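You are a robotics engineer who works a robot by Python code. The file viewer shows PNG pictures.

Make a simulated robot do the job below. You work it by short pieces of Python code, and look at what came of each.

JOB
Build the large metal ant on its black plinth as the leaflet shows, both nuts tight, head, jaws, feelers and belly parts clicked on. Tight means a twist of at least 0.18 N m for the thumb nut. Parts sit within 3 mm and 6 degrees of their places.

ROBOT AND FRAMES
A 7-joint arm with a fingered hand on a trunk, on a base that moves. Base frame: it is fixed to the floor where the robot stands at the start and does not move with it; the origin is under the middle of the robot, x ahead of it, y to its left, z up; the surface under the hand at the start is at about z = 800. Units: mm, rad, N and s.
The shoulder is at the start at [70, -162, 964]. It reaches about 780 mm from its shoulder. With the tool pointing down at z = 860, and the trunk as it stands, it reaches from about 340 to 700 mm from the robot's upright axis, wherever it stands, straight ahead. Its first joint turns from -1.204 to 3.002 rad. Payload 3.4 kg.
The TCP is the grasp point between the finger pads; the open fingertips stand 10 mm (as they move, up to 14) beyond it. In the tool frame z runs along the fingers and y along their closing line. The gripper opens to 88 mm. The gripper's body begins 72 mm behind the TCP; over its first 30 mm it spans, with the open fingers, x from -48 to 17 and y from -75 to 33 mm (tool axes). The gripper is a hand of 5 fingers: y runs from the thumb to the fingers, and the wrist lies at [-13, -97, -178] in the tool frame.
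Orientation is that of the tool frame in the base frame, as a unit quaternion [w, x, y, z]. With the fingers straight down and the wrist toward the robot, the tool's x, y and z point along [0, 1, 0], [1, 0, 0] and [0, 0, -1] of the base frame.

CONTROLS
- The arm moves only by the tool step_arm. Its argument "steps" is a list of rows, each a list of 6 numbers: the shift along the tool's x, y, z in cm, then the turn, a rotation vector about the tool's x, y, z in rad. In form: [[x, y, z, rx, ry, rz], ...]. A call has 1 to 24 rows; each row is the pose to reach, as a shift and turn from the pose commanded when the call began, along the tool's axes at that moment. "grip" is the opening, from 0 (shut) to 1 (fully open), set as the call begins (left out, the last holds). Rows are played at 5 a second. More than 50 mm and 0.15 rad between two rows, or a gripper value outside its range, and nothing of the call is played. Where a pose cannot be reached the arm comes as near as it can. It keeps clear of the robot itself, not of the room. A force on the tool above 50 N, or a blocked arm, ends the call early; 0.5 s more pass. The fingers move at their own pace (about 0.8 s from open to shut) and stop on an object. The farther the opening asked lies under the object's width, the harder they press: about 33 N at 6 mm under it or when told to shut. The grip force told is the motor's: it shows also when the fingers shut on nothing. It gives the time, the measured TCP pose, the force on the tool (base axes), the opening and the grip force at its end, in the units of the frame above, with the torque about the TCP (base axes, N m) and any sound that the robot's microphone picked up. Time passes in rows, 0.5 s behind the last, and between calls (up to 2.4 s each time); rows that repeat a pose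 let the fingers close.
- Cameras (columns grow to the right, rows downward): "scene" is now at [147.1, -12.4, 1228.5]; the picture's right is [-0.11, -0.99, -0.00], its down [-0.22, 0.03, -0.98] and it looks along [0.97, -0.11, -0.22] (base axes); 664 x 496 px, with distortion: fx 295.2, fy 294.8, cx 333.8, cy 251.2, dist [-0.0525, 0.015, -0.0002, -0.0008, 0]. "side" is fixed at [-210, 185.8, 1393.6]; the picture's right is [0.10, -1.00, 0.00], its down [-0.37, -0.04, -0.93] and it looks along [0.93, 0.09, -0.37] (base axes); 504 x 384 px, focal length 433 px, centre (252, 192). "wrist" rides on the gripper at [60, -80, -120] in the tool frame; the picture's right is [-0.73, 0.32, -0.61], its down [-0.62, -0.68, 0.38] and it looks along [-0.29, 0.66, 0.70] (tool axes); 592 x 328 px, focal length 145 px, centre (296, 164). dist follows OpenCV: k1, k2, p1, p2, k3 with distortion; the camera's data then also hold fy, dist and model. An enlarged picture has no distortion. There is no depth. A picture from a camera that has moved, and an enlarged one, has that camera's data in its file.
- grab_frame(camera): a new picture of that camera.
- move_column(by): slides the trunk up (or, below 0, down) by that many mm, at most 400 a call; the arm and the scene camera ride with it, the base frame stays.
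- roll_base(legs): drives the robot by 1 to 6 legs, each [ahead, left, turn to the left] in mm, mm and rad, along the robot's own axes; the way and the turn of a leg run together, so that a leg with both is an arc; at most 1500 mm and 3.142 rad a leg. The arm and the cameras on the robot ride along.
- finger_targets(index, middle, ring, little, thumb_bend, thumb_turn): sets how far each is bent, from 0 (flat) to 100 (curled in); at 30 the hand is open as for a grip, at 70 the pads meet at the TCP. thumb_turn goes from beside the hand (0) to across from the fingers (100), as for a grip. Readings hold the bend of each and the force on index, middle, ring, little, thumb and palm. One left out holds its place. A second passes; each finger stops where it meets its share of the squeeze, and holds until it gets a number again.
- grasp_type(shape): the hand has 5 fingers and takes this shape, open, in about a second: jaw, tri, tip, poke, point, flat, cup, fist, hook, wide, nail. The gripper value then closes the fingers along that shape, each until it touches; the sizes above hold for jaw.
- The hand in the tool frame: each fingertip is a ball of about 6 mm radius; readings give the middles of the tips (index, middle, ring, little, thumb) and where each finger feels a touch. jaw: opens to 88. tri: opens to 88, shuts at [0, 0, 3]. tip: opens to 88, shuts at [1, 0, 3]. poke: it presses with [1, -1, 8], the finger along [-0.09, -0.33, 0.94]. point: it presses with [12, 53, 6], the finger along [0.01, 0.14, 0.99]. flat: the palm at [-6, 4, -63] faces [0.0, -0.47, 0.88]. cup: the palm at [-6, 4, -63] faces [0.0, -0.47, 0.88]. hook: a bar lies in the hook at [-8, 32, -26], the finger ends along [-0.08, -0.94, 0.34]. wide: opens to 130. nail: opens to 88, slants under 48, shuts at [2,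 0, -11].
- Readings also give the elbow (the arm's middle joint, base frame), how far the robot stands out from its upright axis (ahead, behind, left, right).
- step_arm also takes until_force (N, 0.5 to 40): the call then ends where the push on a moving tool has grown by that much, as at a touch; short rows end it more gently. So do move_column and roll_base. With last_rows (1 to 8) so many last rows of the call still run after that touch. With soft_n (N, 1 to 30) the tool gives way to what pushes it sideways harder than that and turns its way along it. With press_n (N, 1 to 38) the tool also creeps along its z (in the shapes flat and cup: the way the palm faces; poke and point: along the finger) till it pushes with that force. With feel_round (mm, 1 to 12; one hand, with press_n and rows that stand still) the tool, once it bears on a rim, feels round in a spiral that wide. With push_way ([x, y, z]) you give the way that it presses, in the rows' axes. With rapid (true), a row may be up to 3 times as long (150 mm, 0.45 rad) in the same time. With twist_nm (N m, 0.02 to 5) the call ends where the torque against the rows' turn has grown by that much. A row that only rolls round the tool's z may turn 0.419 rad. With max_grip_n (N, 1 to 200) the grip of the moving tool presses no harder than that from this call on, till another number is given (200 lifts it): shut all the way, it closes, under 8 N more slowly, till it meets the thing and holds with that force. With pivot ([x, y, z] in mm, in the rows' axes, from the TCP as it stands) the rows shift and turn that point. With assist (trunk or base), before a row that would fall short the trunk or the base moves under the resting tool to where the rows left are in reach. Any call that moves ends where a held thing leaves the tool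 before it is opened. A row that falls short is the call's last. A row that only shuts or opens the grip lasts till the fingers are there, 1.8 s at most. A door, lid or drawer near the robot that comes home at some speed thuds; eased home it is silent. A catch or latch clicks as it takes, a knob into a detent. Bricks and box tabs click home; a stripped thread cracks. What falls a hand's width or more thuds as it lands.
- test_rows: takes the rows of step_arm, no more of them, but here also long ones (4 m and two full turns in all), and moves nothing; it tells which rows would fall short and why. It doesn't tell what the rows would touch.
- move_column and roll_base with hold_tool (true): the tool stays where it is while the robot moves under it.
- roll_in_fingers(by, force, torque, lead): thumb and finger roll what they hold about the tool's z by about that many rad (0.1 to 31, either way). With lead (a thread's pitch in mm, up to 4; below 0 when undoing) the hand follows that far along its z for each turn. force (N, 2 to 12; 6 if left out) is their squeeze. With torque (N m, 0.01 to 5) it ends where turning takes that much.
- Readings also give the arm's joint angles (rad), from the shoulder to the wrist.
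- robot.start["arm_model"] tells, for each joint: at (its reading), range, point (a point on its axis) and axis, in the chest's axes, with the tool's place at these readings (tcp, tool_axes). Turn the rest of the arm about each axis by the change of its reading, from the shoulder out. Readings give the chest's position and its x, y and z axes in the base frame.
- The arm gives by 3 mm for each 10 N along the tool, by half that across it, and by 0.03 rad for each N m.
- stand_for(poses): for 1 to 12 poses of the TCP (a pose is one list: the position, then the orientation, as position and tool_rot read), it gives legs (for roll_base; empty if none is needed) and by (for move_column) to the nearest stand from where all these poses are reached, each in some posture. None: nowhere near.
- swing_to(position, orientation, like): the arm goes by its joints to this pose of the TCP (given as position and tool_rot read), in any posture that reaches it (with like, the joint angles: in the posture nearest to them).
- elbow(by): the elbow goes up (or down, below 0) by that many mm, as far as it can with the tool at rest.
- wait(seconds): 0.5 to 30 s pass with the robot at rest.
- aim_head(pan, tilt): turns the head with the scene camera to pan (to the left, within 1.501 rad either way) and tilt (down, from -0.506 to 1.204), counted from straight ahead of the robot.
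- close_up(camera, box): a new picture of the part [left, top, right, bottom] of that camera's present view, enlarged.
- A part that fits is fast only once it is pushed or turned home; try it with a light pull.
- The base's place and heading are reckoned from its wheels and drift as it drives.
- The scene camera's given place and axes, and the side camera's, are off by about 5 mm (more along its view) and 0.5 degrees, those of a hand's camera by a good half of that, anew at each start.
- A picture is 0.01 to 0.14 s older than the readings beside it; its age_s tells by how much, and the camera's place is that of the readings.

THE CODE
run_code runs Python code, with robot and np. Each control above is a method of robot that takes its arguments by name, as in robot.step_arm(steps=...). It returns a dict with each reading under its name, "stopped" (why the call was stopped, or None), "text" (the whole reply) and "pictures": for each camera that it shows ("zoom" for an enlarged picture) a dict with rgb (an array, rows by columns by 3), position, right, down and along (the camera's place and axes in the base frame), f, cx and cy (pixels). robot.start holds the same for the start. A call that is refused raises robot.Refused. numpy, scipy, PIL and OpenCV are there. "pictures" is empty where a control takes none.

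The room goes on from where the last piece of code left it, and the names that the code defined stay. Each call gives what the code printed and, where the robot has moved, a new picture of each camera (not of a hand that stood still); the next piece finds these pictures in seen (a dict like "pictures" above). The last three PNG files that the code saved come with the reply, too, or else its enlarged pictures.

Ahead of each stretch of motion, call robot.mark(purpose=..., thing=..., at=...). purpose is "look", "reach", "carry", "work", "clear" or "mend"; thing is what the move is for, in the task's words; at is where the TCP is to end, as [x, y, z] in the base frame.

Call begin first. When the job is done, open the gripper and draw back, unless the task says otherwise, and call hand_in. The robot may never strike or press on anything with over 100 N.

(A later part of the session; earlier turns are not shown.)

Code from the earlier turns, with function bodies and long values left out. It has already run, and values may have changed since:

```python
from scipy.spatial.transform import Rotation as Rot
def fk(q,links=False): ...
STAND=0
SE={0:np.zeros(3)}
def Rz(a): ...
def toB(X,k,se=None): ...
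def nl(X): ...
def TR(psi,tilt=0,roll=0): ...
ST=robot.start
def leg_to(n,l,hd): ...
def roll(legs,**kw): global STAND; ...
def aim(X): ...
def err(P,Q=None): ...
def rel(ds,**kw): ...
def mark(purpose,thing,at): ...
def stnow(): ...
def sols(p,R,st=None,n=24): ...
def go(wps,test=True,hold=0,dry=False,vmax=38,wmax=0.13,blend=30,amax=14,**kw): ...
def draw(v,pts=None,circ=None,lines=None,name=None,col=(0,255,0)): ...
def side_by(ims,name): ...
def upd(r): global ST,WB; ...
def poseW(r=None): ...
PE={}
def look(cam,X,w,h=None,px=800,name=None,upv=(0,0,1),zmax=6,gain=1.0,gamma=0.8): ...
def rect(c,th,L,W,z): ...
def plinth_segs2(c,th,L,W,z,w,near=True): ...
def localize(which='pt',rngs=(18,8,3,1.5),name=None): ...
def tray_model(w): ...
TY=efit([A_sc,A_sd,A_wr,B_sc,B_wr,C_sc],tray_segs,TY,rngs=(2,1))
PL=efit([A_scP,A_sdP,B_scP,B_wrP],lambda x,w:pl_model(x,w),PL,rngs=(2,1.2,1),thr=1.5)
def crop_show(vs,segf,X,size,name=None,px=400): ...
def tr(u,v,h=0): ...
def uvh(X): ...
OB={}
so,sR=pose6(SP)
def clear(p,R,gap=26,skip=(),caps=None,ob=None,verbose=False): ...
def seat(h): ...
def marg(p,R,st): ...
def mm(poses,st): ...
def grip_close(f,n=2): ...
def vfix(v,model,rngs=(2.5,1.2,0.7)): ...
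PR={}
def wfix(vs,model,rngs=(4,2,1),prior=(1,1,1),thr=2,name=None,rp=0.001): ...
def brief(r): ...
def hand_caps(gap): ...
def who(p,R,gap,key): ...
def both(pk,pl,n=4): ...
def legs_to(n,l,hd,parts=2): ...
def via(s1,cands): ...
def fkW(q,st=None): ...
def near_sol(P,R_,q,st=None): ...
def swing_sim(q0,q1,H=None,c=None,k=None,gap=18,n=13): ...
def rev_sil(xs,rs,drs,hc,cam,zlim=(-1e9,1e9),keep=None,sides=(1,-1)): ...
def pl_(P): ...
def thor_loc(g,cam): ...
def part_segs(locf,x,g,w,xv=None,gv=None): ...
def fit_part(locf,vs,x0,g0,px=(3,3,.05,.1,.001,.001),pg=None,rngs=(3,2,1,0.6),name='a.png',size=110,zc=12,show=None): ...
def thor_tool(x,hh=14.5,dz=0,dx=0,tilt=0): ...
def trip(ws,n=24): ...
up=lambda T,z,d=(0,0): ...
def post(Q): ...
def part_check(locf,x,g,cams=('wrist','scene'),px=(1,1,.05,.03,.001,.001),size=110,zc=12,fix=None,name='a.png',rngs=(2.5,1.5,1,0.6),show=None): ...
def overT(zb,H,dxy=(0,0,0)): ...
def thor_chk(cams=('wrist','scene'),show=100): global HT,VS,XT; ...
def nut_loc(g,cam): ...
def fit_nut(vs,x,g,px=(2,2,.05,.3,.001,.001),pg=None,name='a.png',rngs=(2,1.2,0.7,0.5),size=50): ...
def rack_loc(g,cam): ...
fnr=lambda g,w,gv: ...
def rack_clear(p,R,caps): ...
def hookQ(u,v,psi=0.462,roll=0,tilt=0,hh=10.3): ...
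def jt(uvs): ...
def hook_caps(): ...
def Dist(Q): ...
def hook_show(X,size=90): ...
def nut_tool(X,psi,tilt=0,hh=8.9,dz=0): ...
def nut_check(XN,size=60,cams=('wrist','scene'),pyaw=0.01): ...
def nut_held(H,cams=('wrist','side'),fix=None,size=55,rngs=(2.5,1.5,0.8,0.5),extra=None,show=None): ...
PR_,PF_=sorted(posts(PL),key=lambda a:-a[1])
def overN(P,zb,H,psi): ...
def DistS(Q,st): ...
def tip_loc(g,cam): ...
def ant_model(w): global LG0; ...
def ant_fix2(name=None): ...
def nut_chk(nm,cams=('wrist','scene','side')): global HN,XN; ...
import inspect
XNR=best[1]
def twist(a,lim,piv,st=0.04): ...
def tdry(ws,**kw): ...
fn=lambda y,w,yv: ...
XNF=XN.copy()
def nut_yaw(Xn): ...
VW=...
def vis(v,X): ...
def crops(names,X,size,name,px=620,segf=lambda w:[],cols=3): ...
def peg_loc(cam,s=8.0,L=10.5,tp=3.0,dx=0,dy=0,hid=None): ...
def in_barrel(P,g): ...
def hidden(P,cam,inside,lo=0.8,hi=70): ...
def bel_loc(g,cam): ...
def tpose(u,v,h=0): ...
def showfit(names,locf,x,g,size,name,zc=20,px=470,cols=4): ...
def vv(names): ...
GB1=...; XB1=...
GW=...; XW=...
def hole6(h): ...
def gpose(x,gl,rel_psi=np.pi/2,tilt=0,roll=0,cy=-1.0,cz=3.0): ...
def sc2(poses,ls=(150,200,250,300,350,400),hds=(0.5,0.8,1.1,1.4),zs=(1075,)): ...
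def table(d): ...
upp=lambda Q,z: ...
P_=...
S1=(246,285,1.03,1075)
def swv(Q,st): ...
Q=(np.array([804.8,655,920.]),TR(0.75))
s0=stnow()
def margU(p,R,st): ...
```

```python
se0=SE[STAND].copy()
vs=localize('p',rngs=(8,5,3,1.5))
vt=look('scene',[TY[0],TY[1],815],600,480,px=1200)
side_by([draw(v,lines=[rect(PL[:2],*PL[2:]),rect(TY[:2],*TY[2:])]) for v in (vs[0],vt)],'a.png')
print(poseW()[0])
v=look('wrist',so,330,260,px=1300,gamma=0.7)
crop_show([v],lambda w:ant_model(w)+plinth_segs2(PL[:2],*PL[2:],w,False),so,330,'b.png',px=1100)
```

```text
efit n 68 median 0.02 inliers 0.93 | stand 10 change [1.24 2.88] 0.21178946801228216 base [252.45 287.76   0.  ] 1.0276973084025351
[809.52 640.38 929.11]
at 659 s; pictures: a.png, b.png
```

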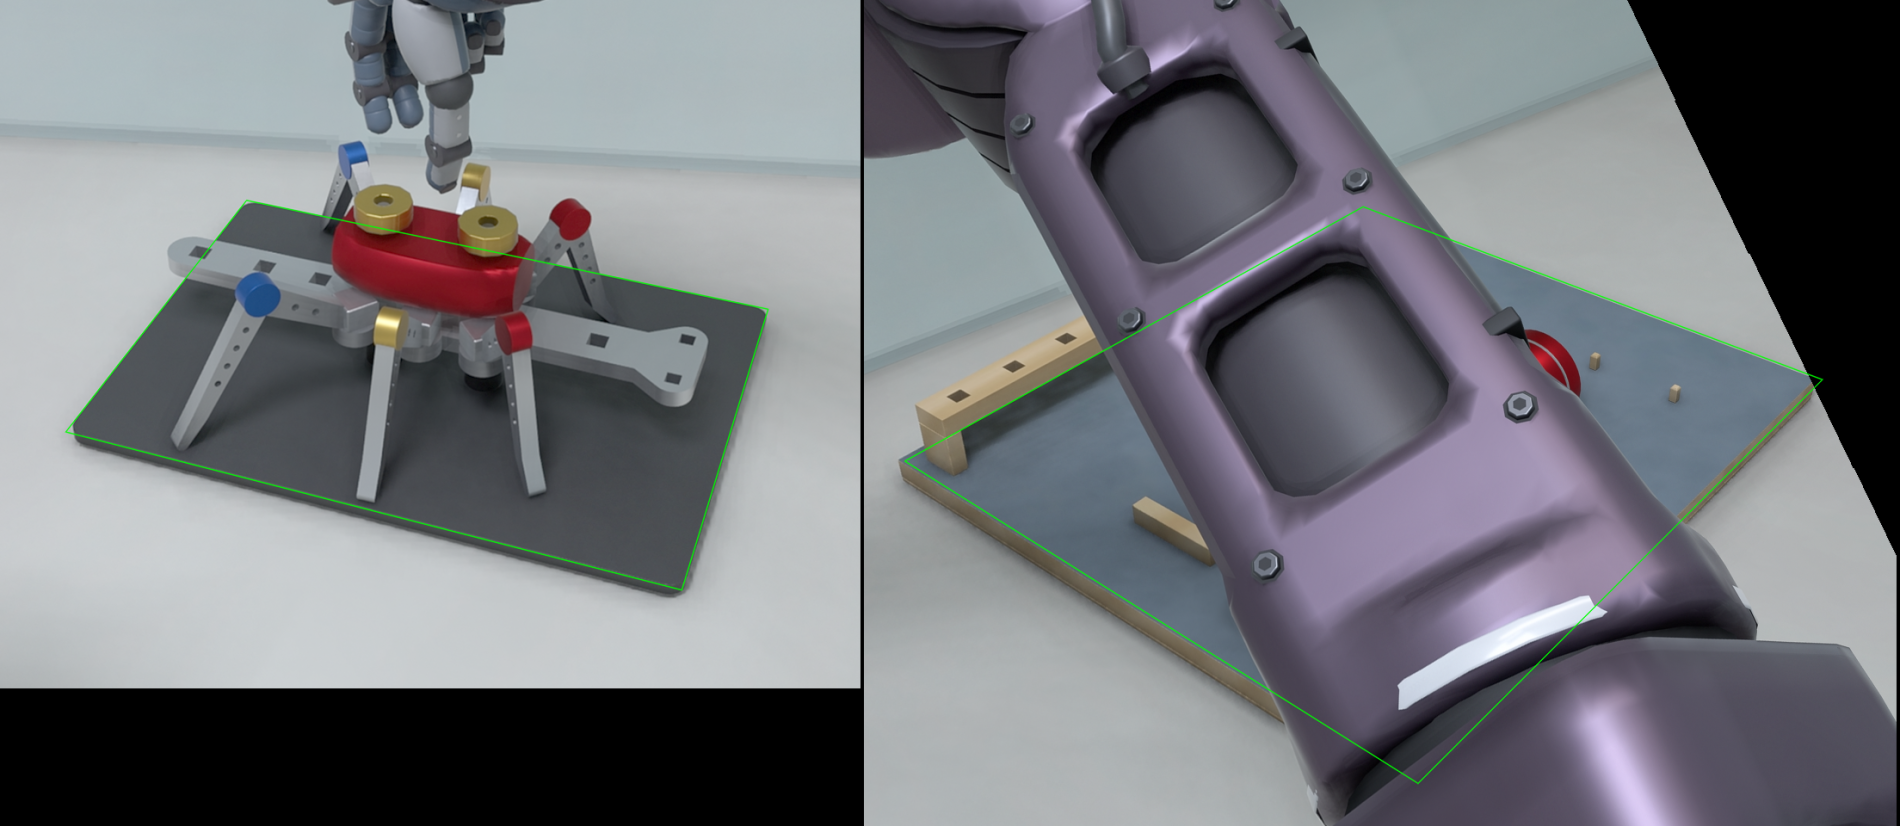

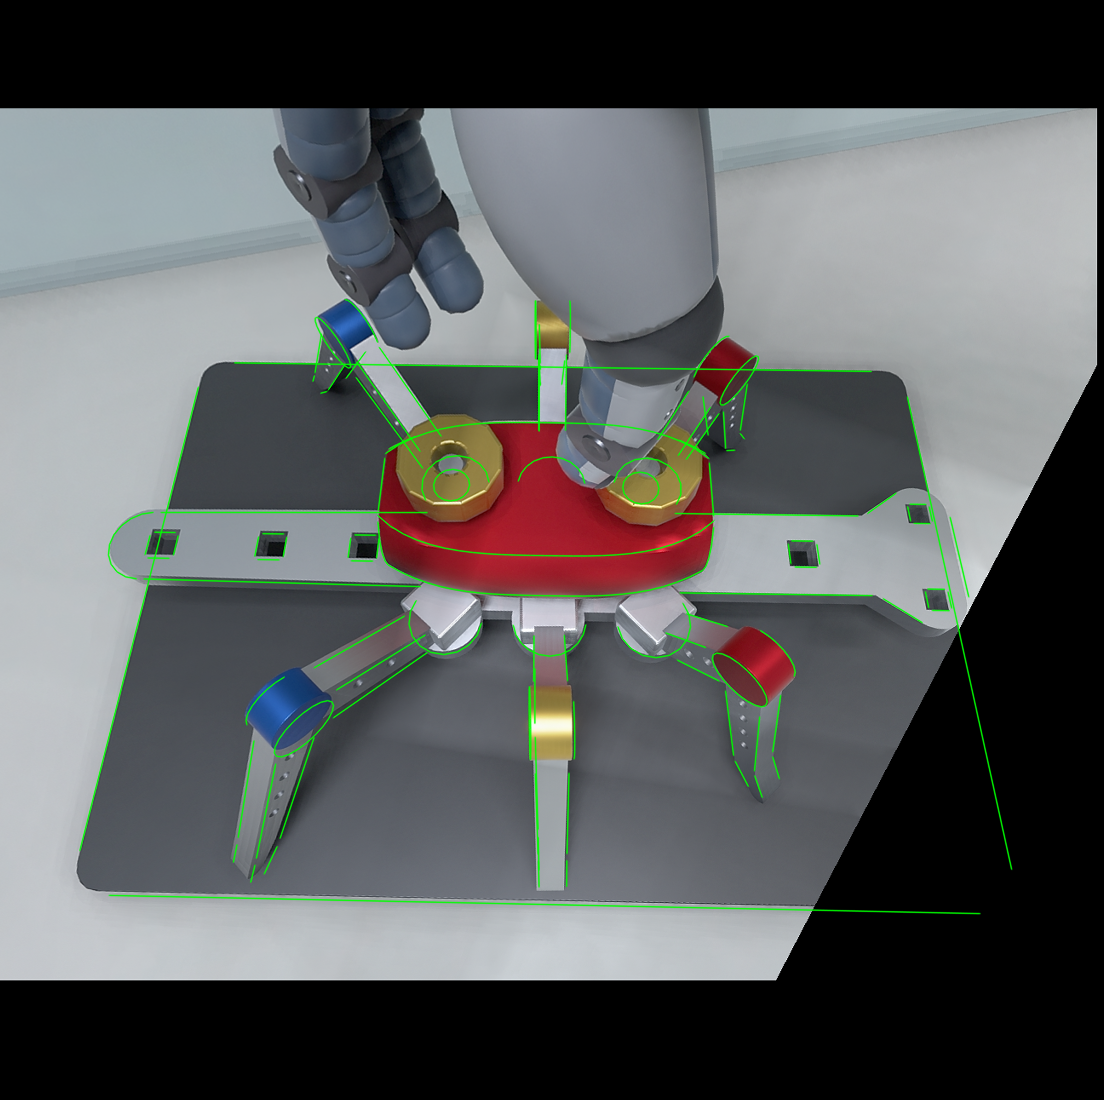

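```python
ant_fix2();Rt=TR(0.85);pt=np.array([XNR[0],XNR[1],894.2])-Rt@np.array([-0.2,-1.6,0])
mark('reach','rear thumb nut',pt)
r=go([(pt+[0,0,16],Rt),(pt+[0,0,2],Rt)],blend=6,vmax=16,amax=8)
ant_fix2();p,R=poseW();ax=R.T@(np.array([XNR[0],XNR[1],893.5])-p);print('nut axis in tool',ax,p,r['fingertips'],r['ft_torque'])
print(nut_yaw(XNR),np.degrees(XNR[3])%30)
X=np.array([PR_[0],PR_[1],890]);vs=[look(cm,X,90,70,px=620,gamma=0.7) for cm in ('wrist','scene')]
side_by([v['rgb'] for v in vs],'a.png')
```

```text
efit n 1097 median 0.16 inliers 0.90 | hand pose fix [-0.05 -0.29  0.16] [-0.07 -0.07  0.23] (was [ 0.97 -0.16 -0.49] )
stopped: no | time_s=660.1 force=[-0.2, 0.0, 0.5] gripper_width=35.8 finger forces=[0.1, 0.0, 0.1, 0.0, 0.1, 0.0] joint angles=[-1.02, 2.22, 0.61, 1.31, 1.7, -0.6, 0.55] elbow [ 706.  165. 1158.]
   at [805.77 657.21 896.59] off [0.05 1.01 0.39] deg [ 0.03 -0.15 -0.22]
efit n 943 median 0.17 inliers 0.89 | hand pose fix [ 0.19 -0.13 -0.01] [ 0.02 -0.03  0.28] (was [ 0.11 -0.22  0.69] )
nut axis in tool [-0.82 -2.51  2.38] [805.84 657.3  895.89] [[6.3, 23.1, 3.9], [-8.0, 25.5, 4.2], [-21.2, -5.8, -46.2], [-29.6, -6.9, -52.3], [0.3, -26.2, 3.2]] [-0.01, 0.01, -0.02]
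efit n 944 median 0.18 inliers 0.89 | hand pose fix [ 0.16 -0.17 -0.07] [ 0.05 -0.1   0.32] (was [ 0.19 -0.13 -0.01] )
(20.4, array([804.3, 654.5, 884.9])) 7.651687352422968
at 660 s; pictures: scene, wrist, side, a.png
```

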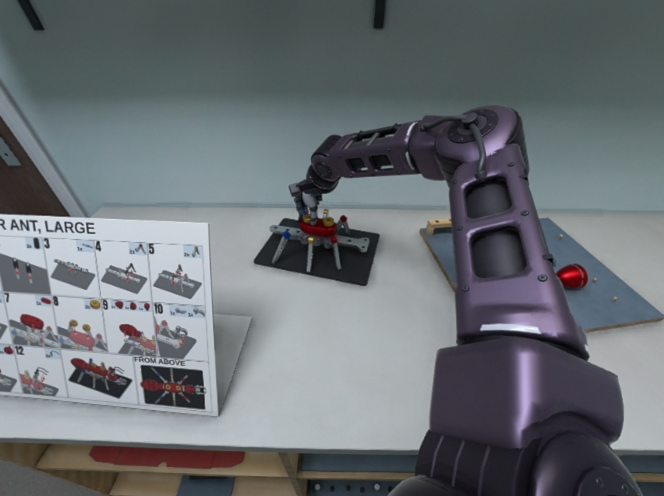

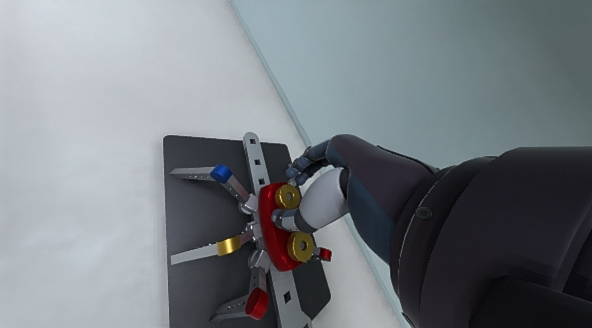

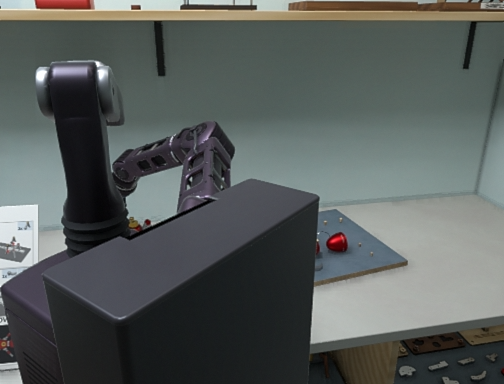

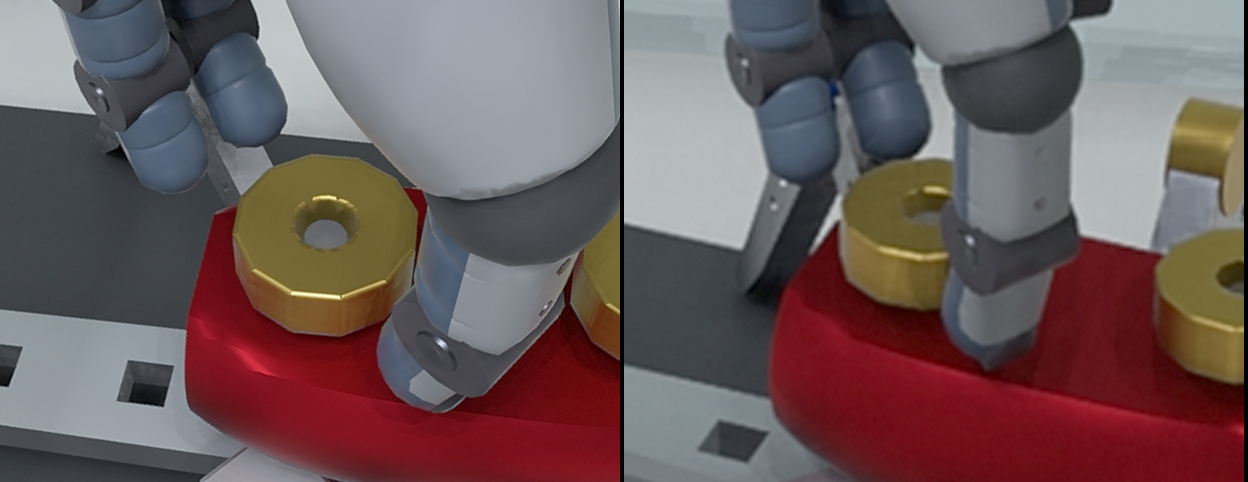

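```python
XNR[:2]=[804.4,654.6];p,R=poseW();ax=R.T@(np.array([XNR[0],XNR[1],893.5])-p)
d=R@np.array([ax[0]+0.2,ax[1]+1.7,0]);d[2]=894.3-p[2]
r=rel([d]*7,grip=0,max_grip_n=24);print(r['fingertips'],r['ft_torque'])
print('now',nut_yaw(XNR));p,R=poseW();ax=R.T@(np.array([XNR[0],XNR[1],893.5])-p);print('nut axis in tool',ax,p)
mark('work','rear thumb nut: check the twist',p)
if min(r['finger forces'][0],r['finger forces'][1])>6 and abs(r['force'][2])<4: r=twist(0.4,0.22,[ax[0],ax[1],3])
print('now',nut_yaw(XNR))
vs=[look(cm,X,90,70,px=620,gamma=0.7) for cm in ('wrist','scene')]
side_by([v['rgb'] for v in vs],'a.png')
```

```text
stopped: no | time_s=661.8 force=[-0.3, 2.8, 0.1] gripper_width=12.2 finger forces=[12.9, 15.6, 0.0, 0.0, 23.6, 0.0] joint angles=[-1.02, 2.22, 0.6, 1.32, 1.69, -0.6, 0.56] elbow [ 705.  160. 1159.]
   > mean force: [0.26, 1.1, 0.13]
   > touch: [[6.2, 8.7, 4.6], [-2.5, 11.5, 3.0], -, -, [1.0, -13.4, 2.1]]
   at [805.43 657.03 894.9 ]
[[8.1, 11.7, 3.9], [-2.9, 14.3, 3.1], [-21.0, -5.9, -51.6], [-30.0, -6.8, -56.6], [0.4, -16.2, 2.1]] [0.02, 0.04, -0.01]
efit n 922 median 0.16 inliers 0.87 | hand pose fix [-0.33 -0.74 -0.06] [ 0.05 -0.09  0.26] (was [-0.03  0.4  -0.1 ] )
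now (21.0, array([804.4, 654.5, 885. ]))
nut axis in tool [-0.26 -1.46  1.43] [805.16 655.87 894.94]
stopped: stopped in row 10: the torque grew by th | time_s=665.2 force=[1.8, -0.2, -0.4] gripper_width=12.5 finger forces=[16.8, 8.9, 0.0, 0.0, 25.9, 0.1] joint angles=[-0.97, 2.33, 0.47, 1.37, 1.49, -0.69, 1.15] elbow [ 703.  187. 1178.]
   > touch: [[3.3, 11.0, 4.6], [-7.1, 9.5, 3.3], -, -, [-0.7, -13.0, 2.1]]
   torque [0.01, -0.04, 0.22] about nut axis 0.218 psi 0.499 at [806.12 656.01 895.19] tips [[4.0, 13.5, 4.2], [-8.2, 11.3, 2.9], [-2.5, -16.2, 2.4]]
efit n 968 median 0.17 inliers 0.91 | hand pose fix [ 0.34 -1.15 -0.15] [-0.13  0.1   0.23] (was [ 0.83 -0.93  0.09] )
now (23.8, array([804.4, 654.9, 885.2]))
at 665 s; pictures: scene, wrist, side, a.png
```

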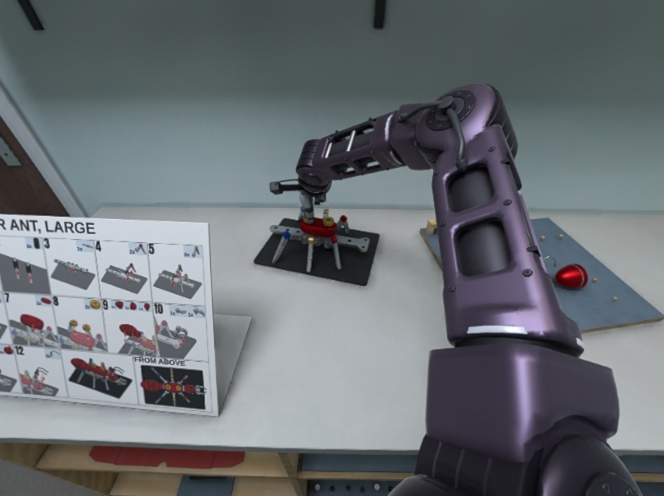

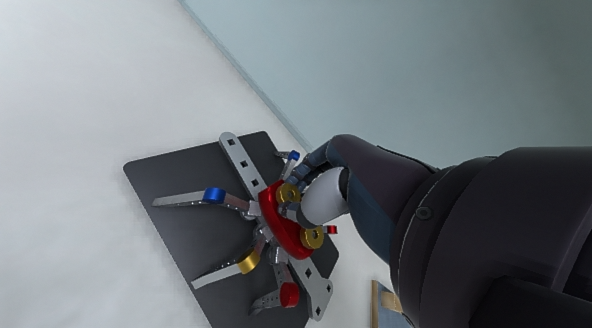

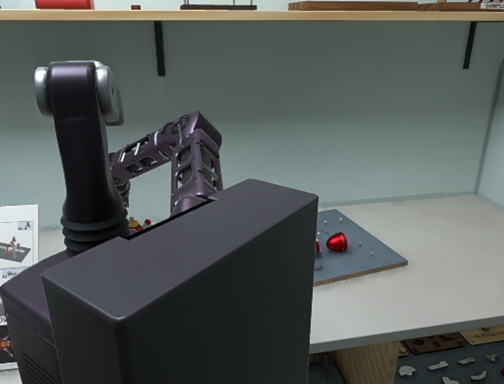

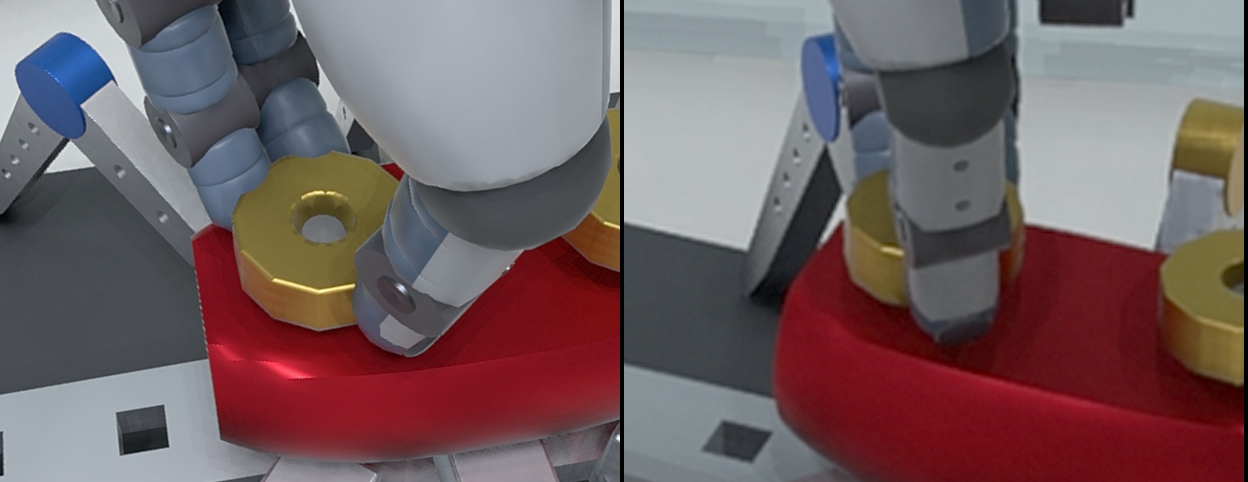

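```python
p,R=poseW()
mark('clear','rear thumb nut',p+[0,-30,60])
r=rel([[0,0,0]]*2+[[0,0,4],[0,0,15],[0,-8,35],[0,-25,55],[0,-40,65]],grip=38/88)
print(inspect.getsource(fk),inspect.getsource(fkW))
PWg=gpose(XW,[0,0,20],cy=-1.5);Qh=upp(PWg,70)
swv(Qh,stnow())
print(trip([(np.array([795,400,945.]),TR(0.5)),Qh,PWg]))
```

```text
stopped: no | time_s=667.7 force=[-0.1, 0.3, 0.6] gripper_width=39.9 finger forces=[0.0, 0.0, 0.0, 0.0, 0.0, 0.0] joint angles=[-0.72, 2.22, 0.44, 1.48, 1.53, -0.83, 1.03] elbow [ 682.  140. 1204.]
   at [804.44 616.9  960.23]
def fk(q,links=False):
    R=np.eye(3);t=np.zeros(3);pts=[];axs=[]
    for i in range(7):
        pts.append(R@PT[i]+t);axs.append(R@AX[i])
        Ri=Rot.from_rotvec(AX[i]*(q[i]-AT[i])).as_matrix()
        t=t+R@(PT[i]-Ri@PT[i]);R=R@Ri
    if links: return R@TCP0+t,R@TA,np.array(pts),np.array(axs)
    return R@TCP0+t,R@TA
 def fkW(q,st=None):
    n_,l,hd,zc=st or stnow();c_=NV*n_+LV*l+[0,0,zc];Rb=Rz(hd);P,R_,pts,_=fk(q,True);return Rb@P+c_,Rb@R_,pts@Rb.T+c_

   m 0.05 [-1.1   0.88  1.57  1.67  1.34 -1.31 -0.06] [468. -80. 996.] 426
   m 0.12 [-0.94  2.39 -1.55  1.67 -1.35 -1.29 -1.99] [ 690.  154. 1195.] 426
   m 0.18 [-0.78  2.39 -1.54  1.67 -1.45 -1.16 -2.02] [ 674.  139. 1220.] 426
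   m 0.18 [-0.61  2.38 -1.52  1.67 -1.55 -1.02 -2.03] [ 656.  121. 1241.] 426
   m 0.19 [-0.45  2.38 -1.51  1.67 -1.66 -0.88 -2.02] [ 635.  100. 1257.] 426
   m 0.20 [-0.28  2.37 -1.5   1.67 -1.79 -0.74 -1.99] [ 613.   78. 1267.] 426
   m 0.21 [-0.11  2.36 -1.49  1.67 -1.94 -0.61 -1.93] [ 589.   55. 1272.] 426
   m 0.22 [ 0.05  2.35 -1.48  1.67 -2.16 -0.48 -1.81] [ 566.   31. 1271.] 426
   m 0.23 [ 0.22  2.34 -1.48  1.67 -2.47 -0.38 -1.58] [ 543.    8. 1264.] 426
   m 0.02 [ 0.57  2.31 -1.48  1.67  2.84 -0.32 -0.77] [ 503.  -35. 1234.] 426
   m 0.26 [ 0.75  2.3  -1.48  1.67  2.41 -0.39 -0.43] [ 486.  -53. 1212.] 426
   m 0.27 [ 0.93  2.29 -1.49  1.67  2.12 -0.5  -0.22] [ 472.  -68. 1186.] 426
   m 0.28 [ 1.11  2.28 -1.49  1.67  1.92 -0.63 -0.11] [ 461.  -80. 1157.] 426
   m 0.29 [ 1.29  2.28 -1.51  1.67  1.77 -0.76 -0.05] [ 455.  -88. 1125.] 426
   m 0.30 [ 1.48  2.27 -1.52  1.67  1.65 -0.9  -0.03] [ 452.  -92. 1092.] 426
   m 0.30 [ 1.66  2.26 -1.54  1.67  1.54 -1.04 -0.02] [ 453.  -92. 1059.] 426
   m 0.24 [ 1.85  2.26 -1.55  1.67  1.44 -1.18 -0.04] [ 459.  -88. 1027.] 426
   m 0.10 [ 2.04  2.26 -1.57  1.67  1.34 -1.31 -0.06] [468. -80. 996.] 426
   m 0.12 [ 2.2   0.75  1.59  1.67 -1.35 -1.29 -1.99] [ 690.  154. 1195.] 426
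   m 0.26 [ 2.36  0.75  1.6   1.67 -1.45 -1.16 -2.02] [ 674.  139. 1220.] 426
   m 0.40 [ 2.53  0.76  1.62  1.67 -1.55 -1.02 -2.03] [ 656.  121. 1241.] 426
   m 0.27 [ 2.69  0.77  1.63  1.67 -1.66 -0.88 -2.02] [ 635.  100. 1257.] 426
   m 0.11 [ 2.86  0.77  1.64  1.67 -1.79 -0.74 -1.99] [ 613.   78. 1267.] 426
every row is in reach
at 668 s; pictures: scene, wrist, side
```

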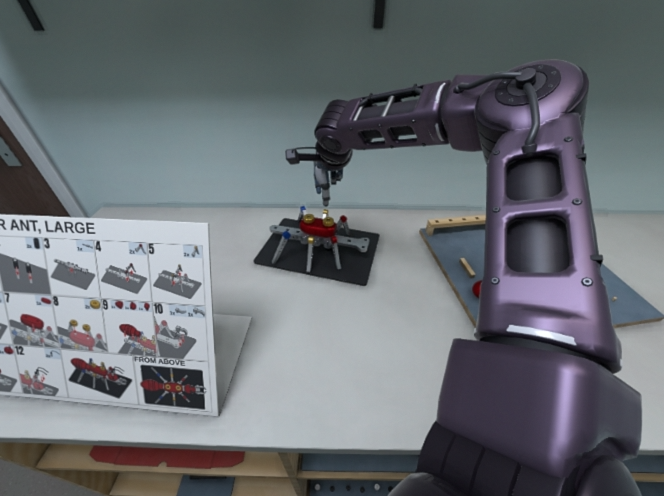

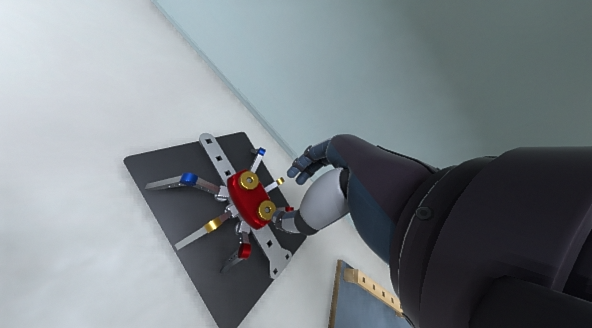

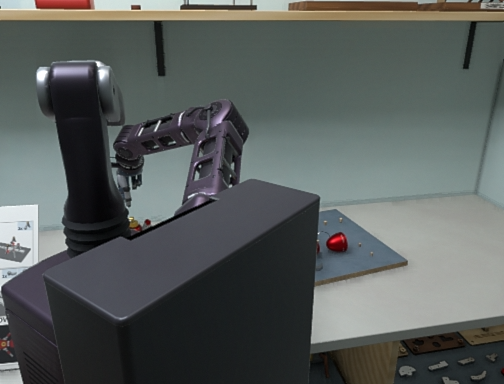

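```python
q0=np.array(ST['joint angles']);q1=np.array([1.48,2.27,-1.52,1.67,1.65,-0.9,-0.03])
for f in np.linspace(0,1,11):
    P,R_,pts=fkW(q0*(1-f)+q1*f);print(round(f,1),P.round(),'lean',round(float(np.degrees(np.arccos(-R_[2,2])))),'elbow',nl(pts[3]).round(),'wrist',nl(pts[5]).round())
print(robot.swing_to.__doc__ if hasattr(robot.swing_to,'__doc__') else '')
```

```text
0.0 [803. 617. 963.] lean 0 elbow [ 682.  138. 1205.] wrist [ 854.  326. 1141.]
0.1 [ 829.  571. 1009.] lean 7 elbow [ 660.  115. 1231.] wrist [ 851.  288. 1179.]
0.2 [ 850.  515. 1048.] lean 12 elbow [ 634.   88. 1250.] wrist [ 843.  242. 1212.]
0.3 [ 863.  452. 1078.] lean 16 elbow [ 605.   59. 1260.] wrist [ 831.  192. 1237.]
0.4 [ 868.  387. 1095.] lean 18 elbow [ 576.   29. 1261.] wrist [ 815.  137. 1252.]
0.5 [ 865.  322. 1097.] lean 18 elbow [ 546.   -0. 1252.] wrist [ 795.   83. 1254.]
0.6 [ 856.  264. 1083.] lean 17 elbow [ 518.  -28. 1235.] wrist [ 774.   30. 1243.]
0.7 [ 843.  217. 1054.] lean 14 elbow [ 493.  -52. 1208.] wrist [ 753.  -15. 1219.]
0.8 [ 826.  185. 1013.] lean 10 elbow [ 473.  -72. 1175.] wrist [ 735.  -52. 1184.]
0.9 [808. 172. 963.] lean 5 elbow [ 459.  -85. 1135.] wrist [ 721.  -76. 1138.]
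1.0 [789. 180. 910.] lean 0 elbow [ 451.  -92. 1092.] wrist [ 714.  -85. 1088.]
None
at 668 s; pictures: none, as the robot has not moved
```

```python
def swing(Q,like):
    Rb=Rz(-SE[STAND][2])@Q[1];q=Rot.from_matrix(Rb).as_quat()
    r=upd(robot.swing_to(position=[float(x) for x in toB(Q[0],STAND)],orientation=[float(q[3]),float(q[0]),float(q[1]),float(q[2])],like=[float(x) for x in like]));brief(r);err(*Q);return r
def tray_fix2(rngs=(5,3,1.5,0.8),extra=None,name=None):
    kk=tuple(np.round(ST['position'],0))+(STAND,);PE.pop(kk,None);PR.pop(kk,None)
    p=poseW()[0];v2=look('wrist',[p[0],p[1],816],520,440,px=1200)
    wfix([v2],lambda w:tray_model(w)+(extra(w) if extra else []),rngs=rngs,prior=(2,2,.7),name=name);return v2
mark('reach','waist (belly part)',PWg[0])
r=swing(upp(PWg,55),q1)
aim(tr(150,115,20)) if False else None
v=tray_fix2(name='b.png',extra=lambda w:part_segs(bel_loc,XB1,GB1,w)+part_segs(bel_loc,XW,GW,w))
x,H,vs=part_check(bel_loc,XW,GW,cams=('wrist',),px=(1,1,.05,.03,.001,.001),size=60,zc=18);print(uvh(x[:3]))
```

```text
stopped: no | time_s=672.2 force=[-1.5, -0.1, 0.0] gripper_width=39.9 finger forces=[0.1, 0.0, 0.1, 0.0, 0.0, 0.0] joint angles=[1.47, 2.27, -1.57, 1.69, 1.63, -0.83, -0.01] elbow [ 452.  -93. 1095.]
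   at [789.96 181.01 893.61] off [ 0.53  0.07 -0.3 ] deg [ 0.31 -0.13 -0.21]
efit n 396 median 0.05 inliers 0.89 | hand pose fix [-2.63 -4.42 -1.03] [ 0.02  0.01 -0.02] (was [-0.13 -0.14 -0.79] )
efit n 180 median 0.04 inliers 0.98 | pose [788.06 180.16 815.93] [-63.7  -0.   -0. ] shape 
in tool [ 2.6  1.6 77.5] tips [[7.0, 24.5, 3.6], [-7.4, 25.2, 2.7], [0.6, -26.3, 1.8]]
[115.1  115.15   0.02]
at 672 s; pictures: scene, wrist, side, b.png, a.png
```

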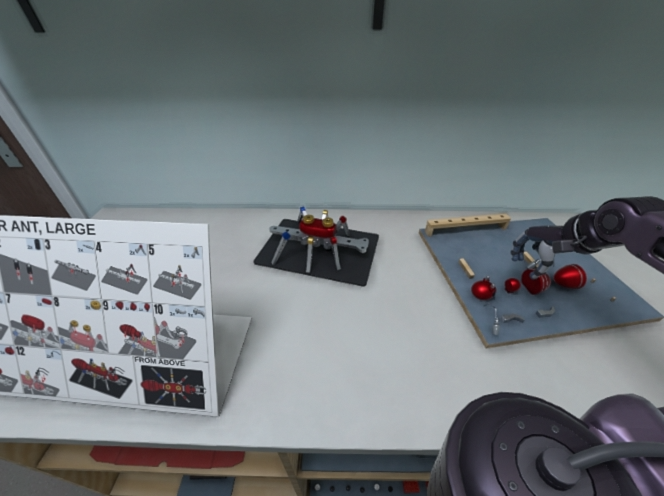

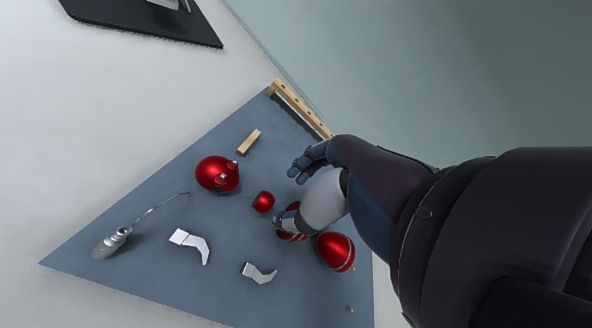

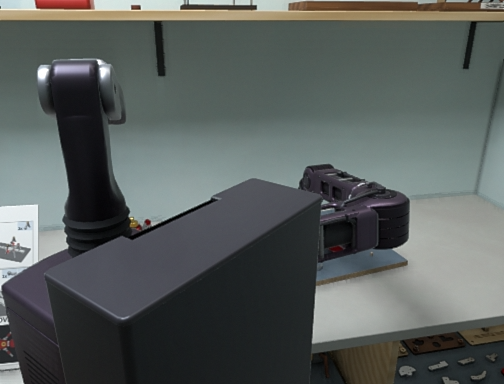

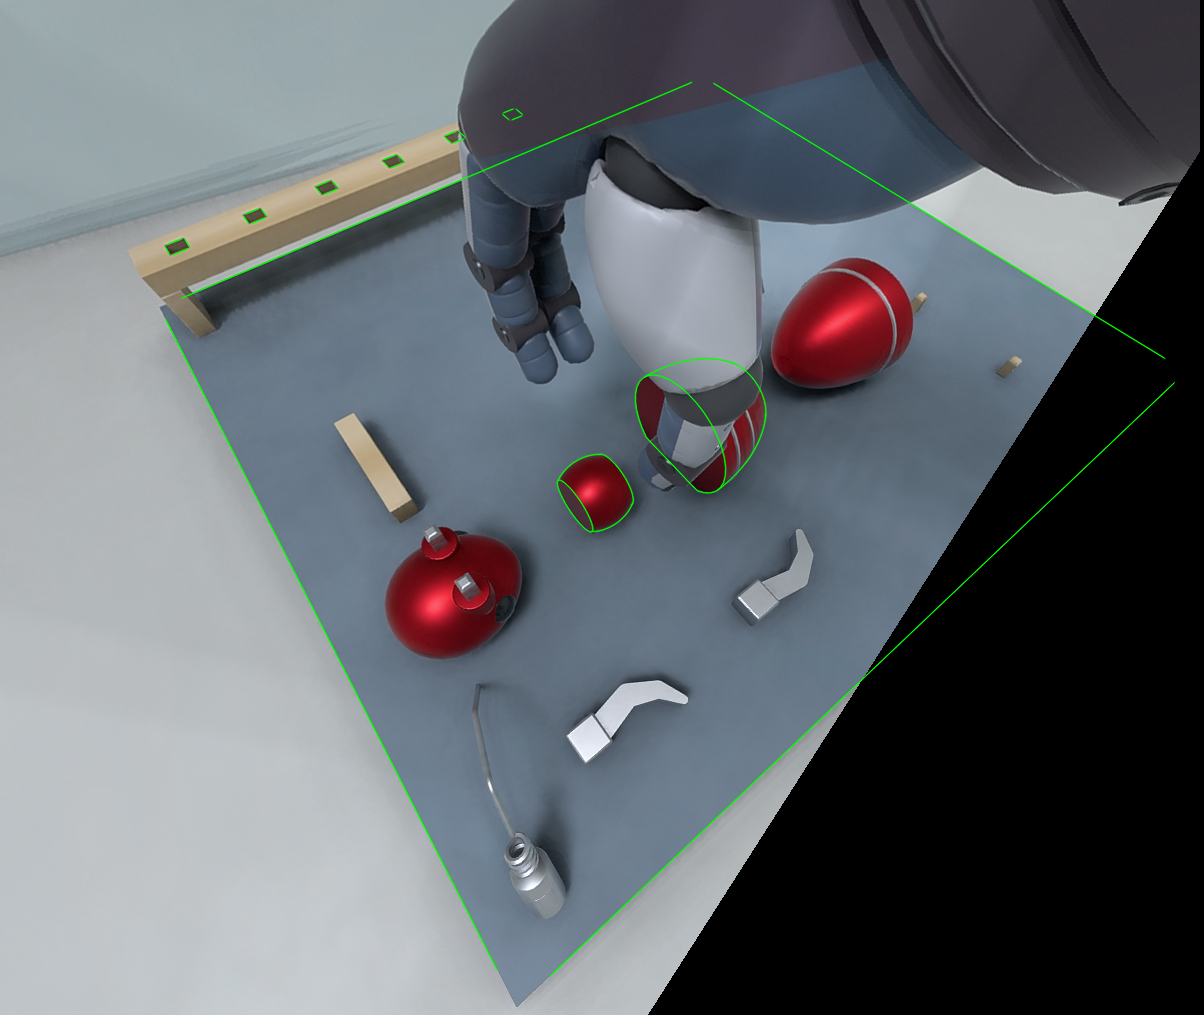

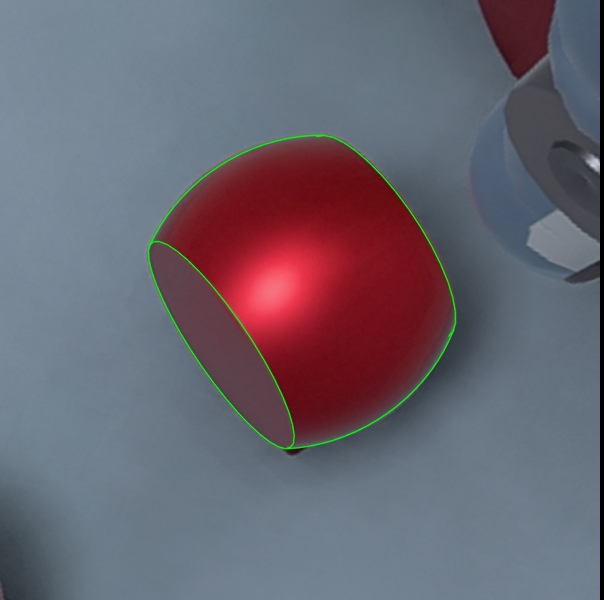

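```python
XW=x.copy()
VW['U_jaws']=U_jaws=look('wrist',tr(105,45,8),190,140,px=1500,gamma=0.8)
VW['U_head']=U_head=look('wrist',tr(55,115,25),100,100,px=1000,gamma=0.7)
VW['U_fe1']=U_fe1=look('wrist',tr(24,55,15),150,150,px=1200,gamma=0.8)
VW['U_sc']=U_sc=look('scene',tr(70,75,15),230,170,px=1400,gamma=0.8);print(vfix(U_sc,tray_model,rngs=(5,3,1.5,0.8)))
A=np.array
def nut_caps(x):
    c=[];
    for a in np.arange(6)*np.pi/6:
        d=A([np.cos(a),np.sin(a),0])*8.6;c.append((x[:3]+[0,0,8.6]+d,x[:3]+[0,0,8.6]-d,4.8))
    return c
OB['nutR']=nut_caps(XNR);OB['nutF']=nut_caps(XNF)
print([(np.round(a),np.round(b),c) for a,b,c in OB['thorax']][:3],[(np.round(a),np.round(b),c) for a,b,c in OB['posts']])
SHAPE='tri'
for tl in (0,-0.1,-0.2,-0.3):
    pk=gpose(XW,[0,0,19.8],tilt=tl,cy=-1.5);pl=gpose(seat('hb3'),[0,0,19.8],tilt=tl,cy=-1.5)
    print(tl,'pick',clear(*pk,52,skip=('waist',),verbose=True),'place',clear(*pl,36,skip=('posts',),verbose=True),clear(*pl,48,skip=('posts',),verbose=True),[round(float(mm([q,upp(q,40)],stnow())),2) for q in (pk,pl)])
```

```text
[-0.91  4.32]
[(array([816., 604., 872.]), array([814., 660., 872.]), 14), (array([798., 603., 872.]), array([796., 659., 872.]), 14)] [(array([807., 607., 847.]), array([807., 607., 890.]), 4), (array([805., 655., 847.]), array([805., 655., 890.]), 4)]
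0 pick [(8.1, 'bel1'), (11.7, 'floor'), (30.9, 'head')] place [(-0.9, 'nutR'), (2.0, 'thorax'), (3.1, 'B1')] [(-1.2, 'B1'), (-0.9, 'nutR'), (3.4, 'B2')] [0.32, 0.25]
-0.1 pick [(11.7, 'floor'), (13.6, 'bel1'), (30.9, 'head')] place [(1.9, 'thorax'), (2.0, 'nutR'), (3.6, 'B1')] [(-0.9, 'B1'), (2.0, 'nutR'), (3.8, 'B2')] [0.31, 0.17]
-0.2 pick [(11.6, 'floor'), (19.0, 'bel1'), (30.5, 'head')] place [(1.8, 'thorax'), (4.0, 'B1'), (5.3, 'nutR')] [(-0.6, 'B1'), (4.2, 'B2'), (5.0, 'thorax')] [0.3, 0.17]
-0.3 pick [(10.9, 'floor'), (24.3, 'bel1'), (25.5, 'head')] place [(1.8, 'thorax'), (4.4, 'B1'), (8.2, 'B2')] [(-0.2, 'B1'), (4.6, 'B2'), (5.0, 'thorax')] [0.31, 0.09]
at 672 s; pictures: 4414_zoom.png, 4415_zoom.png, 4416_zoom.png
```

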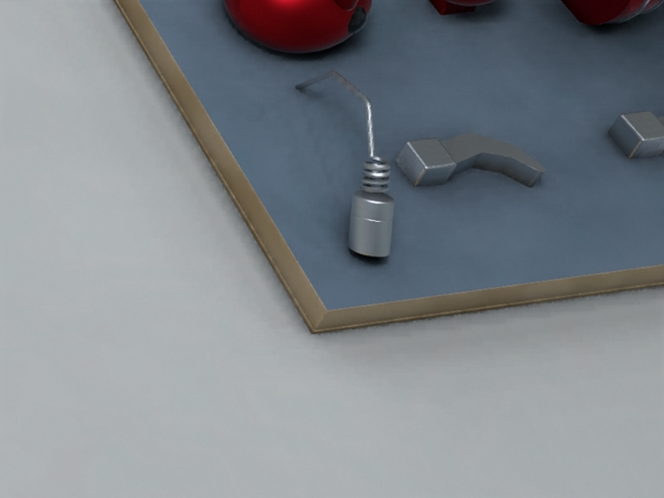

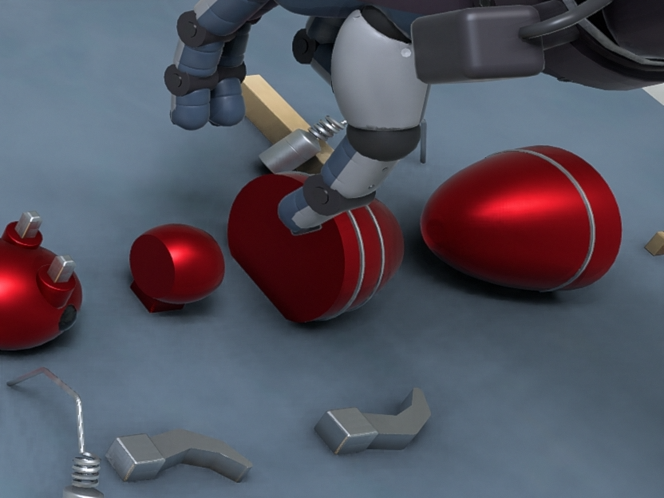

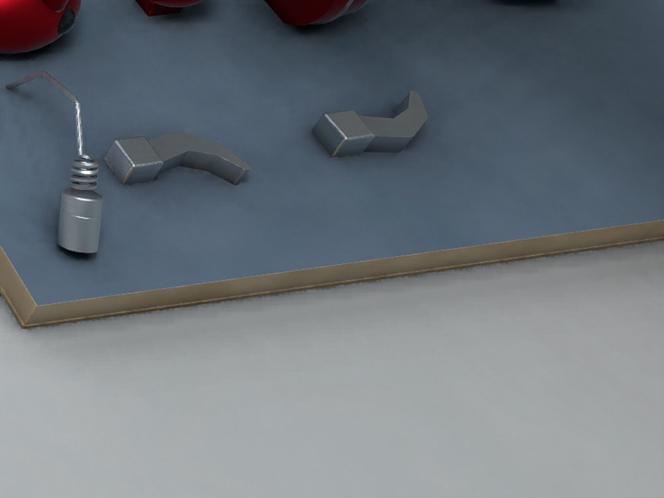

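```python
PWg=gpose(XW,[0,0,19.8],tilt=-0.17,cy=-1.5,cz=2.8)
r=go([upp(PWg,22),upp(PWg,3)],blend=8,vmax=18,amax=9,grip=42/88)
def chk_pick(locf,x,g,gl,size=60,zc=18,extra=None,px=(1,1,.05,.03,.001,.001)):
    tray_fix2(extra=extra);x,H,vs=part_check(locf,x,g,cams=('wrist',),px=px,size=size,zc=zc);print('grip point in tool',np.round(H[0]+H[1]@np.array(gl,float),1),uvh(x[:3]));return x,H
XW,H=chk_pick(bel_loc,XW,GW,[0,0,19.8],extra=lambda w:part_segs(bel_loc,XW,GW,w))
```

```text
stopped: no | time_s=673.5 force=[-0.5, -0.8, -0.6] gripper_width=41.5 finger forces=[0.1, 0.1, 0.0, 0.0, 0.0, 0.0] joint angles=[1.41, 2.22, -1.73, 1.78, 1.27, -0.66, 0.26] elbow [ 464.  -87. 1098.]
   at [791.96 185.67 841.22] off [ 2.76  4.41 -0.28] deg [0.04 0.12 0.19]
efit n 315 median 0.07 inliers 0.88 | hand pose fix [-2.19 -4.99  1.02] [-0.01  0.07 -0.07] (was [ 0.51 -0.15  0.22] )
efit n 159 median 0.09 inliers 0.99 | pose [788.29 180.02 816.  ] [-63.84  -0.01  -0.  ] shape 
in tool [ 4.2 -1.3 25.7] tips [[7.2, 28.3, 2.5], [-6.5, 27.6, 3.4], [-0.3, -27.2, 2.0]]
grip point in tool [ 0.9 -1.3  6.2] [115.33 115.29   0.08]
at 674 s; pictures: scene, wrist, side, a.png
```

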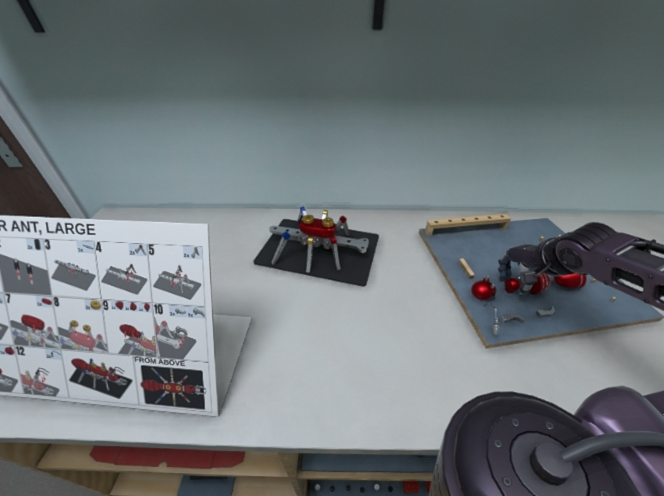

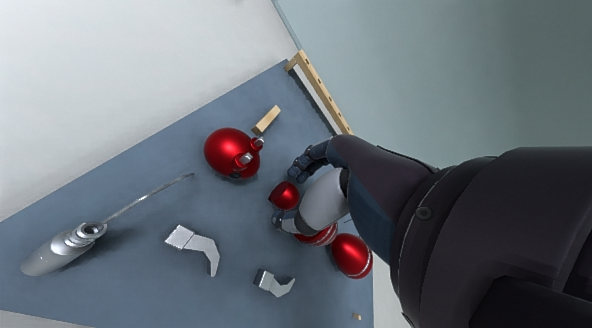

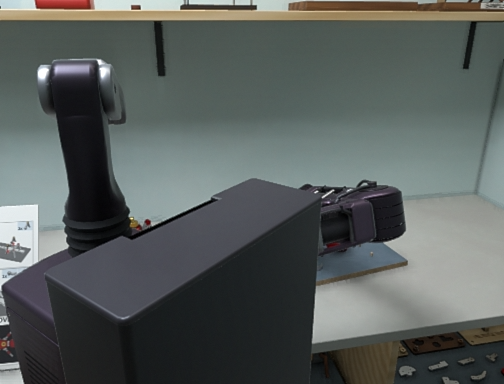

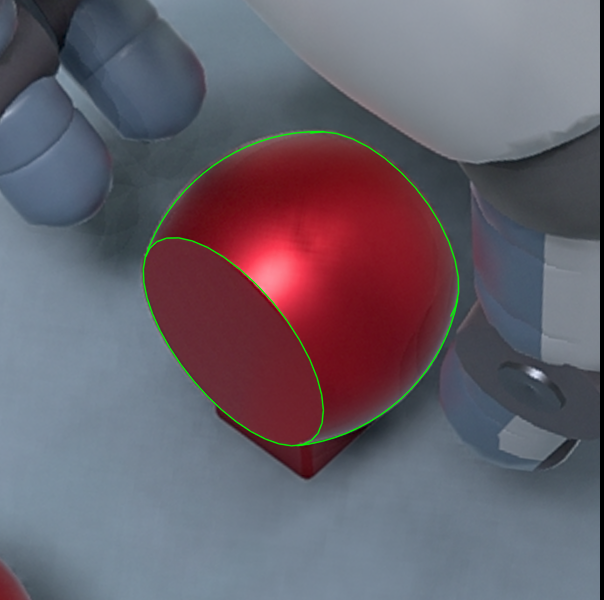

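```python
def to_grip(H,gl,want):
    p,R=poseW();return R@(H[0]+H[1]@np.array(gl,float)-np.array(want,float))
d=to_grip(H,[0,0,19.8],[0,-1.5,2.7])
r=rel([d*0.7,d],grip=37/88)
r=grip_close(14,n=3)
XW,HW=chk_pick(bel_loc,XW,GW,[0,0,19.8],px=(1,1,.3,.05,.05,.05))
```

```text
stopped: no | time_s=674.4 force=[-0.3, -0.1, -0.5] gripper_width=36.0 finger forces=[0.0, 0.0, 0.0, 0.1, 0.0, 0.0] joint angles=[1.42, 2.22, -1.75, 1.78, 1.26, -0.65, 0.26] elbow [ 465.  -89. 1097.]
   at [792.57 184.54 838.65]
stopped: no | time_s=675.6 force=[-0.5, -0.4, 1.3] gripper_width=23.0 finger forces=[2.6, 3.5, 0.0, 0.1, 6.6, 0.0] joint angles=[1.42, 2.22, -1.74, 1.78, 1.26, -0.65, 0.26] elbow [ 465.  -89. 1097.]
   > mean force: [-0.15, 0.27, 0.23]
   > touch: [[5.9, 14.3, 3.3], [-5.4, 12.6, 4.3], -, -, [0.8, -15.2, 3.8]]
   at [792.33 184.41 839.01]
stopped: no | time_s=676.7 force=[-0.4, -0.5, 0.0] gripper_width=22.3 finger forces=[4.7, 5.5, 0.0, 0.0, 11.4, 0.0] joint angles=[1.42, 2.22, -1.74, 1.78, 1.26, -0.65, 0.26] elbow [ 465.  -89. 1097.]
   > mean force: [-0.64, -0.35, 0.42]
   > touch: [[6.1, 13.8, 3.2], [-6.3, 13.2, 3.9], -, -, [0.2, -15.9, 3.0]]
   at [792.23 184.41 839.01]
[[6.8, 17.4, 2.7], [-8.3, 16.2, 3.4], [-20.5, -4.6, -53.4], [-31.5, -5.5, -58.9], [0.8, -19.2, 2.2]]
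efit n 160 median 0.06 inliers 0.96 | hand pose fix [-2.54 -4.41 -0.58] [-0.01 -0.03 -0.08] (was [ 0.42 -0.31 -0.26] )
efit n 133 median 0.05 inliers 0.97 | pose [788.2  180.42 816.69] [-64.29  -0.12  -0.15] shape 
in tool [ 4.4 -0.9 21.6] tips [[6.8, 17.4, 2.7], [-8.3, 16.2, 3.4], [0.8, -19.2, 2.2]]
grip point in tool [ 1.1 -0.9  2.1] [114.94 115.39   0.78]
at 677 s; pictures: scene, wrist, side, a.png
```

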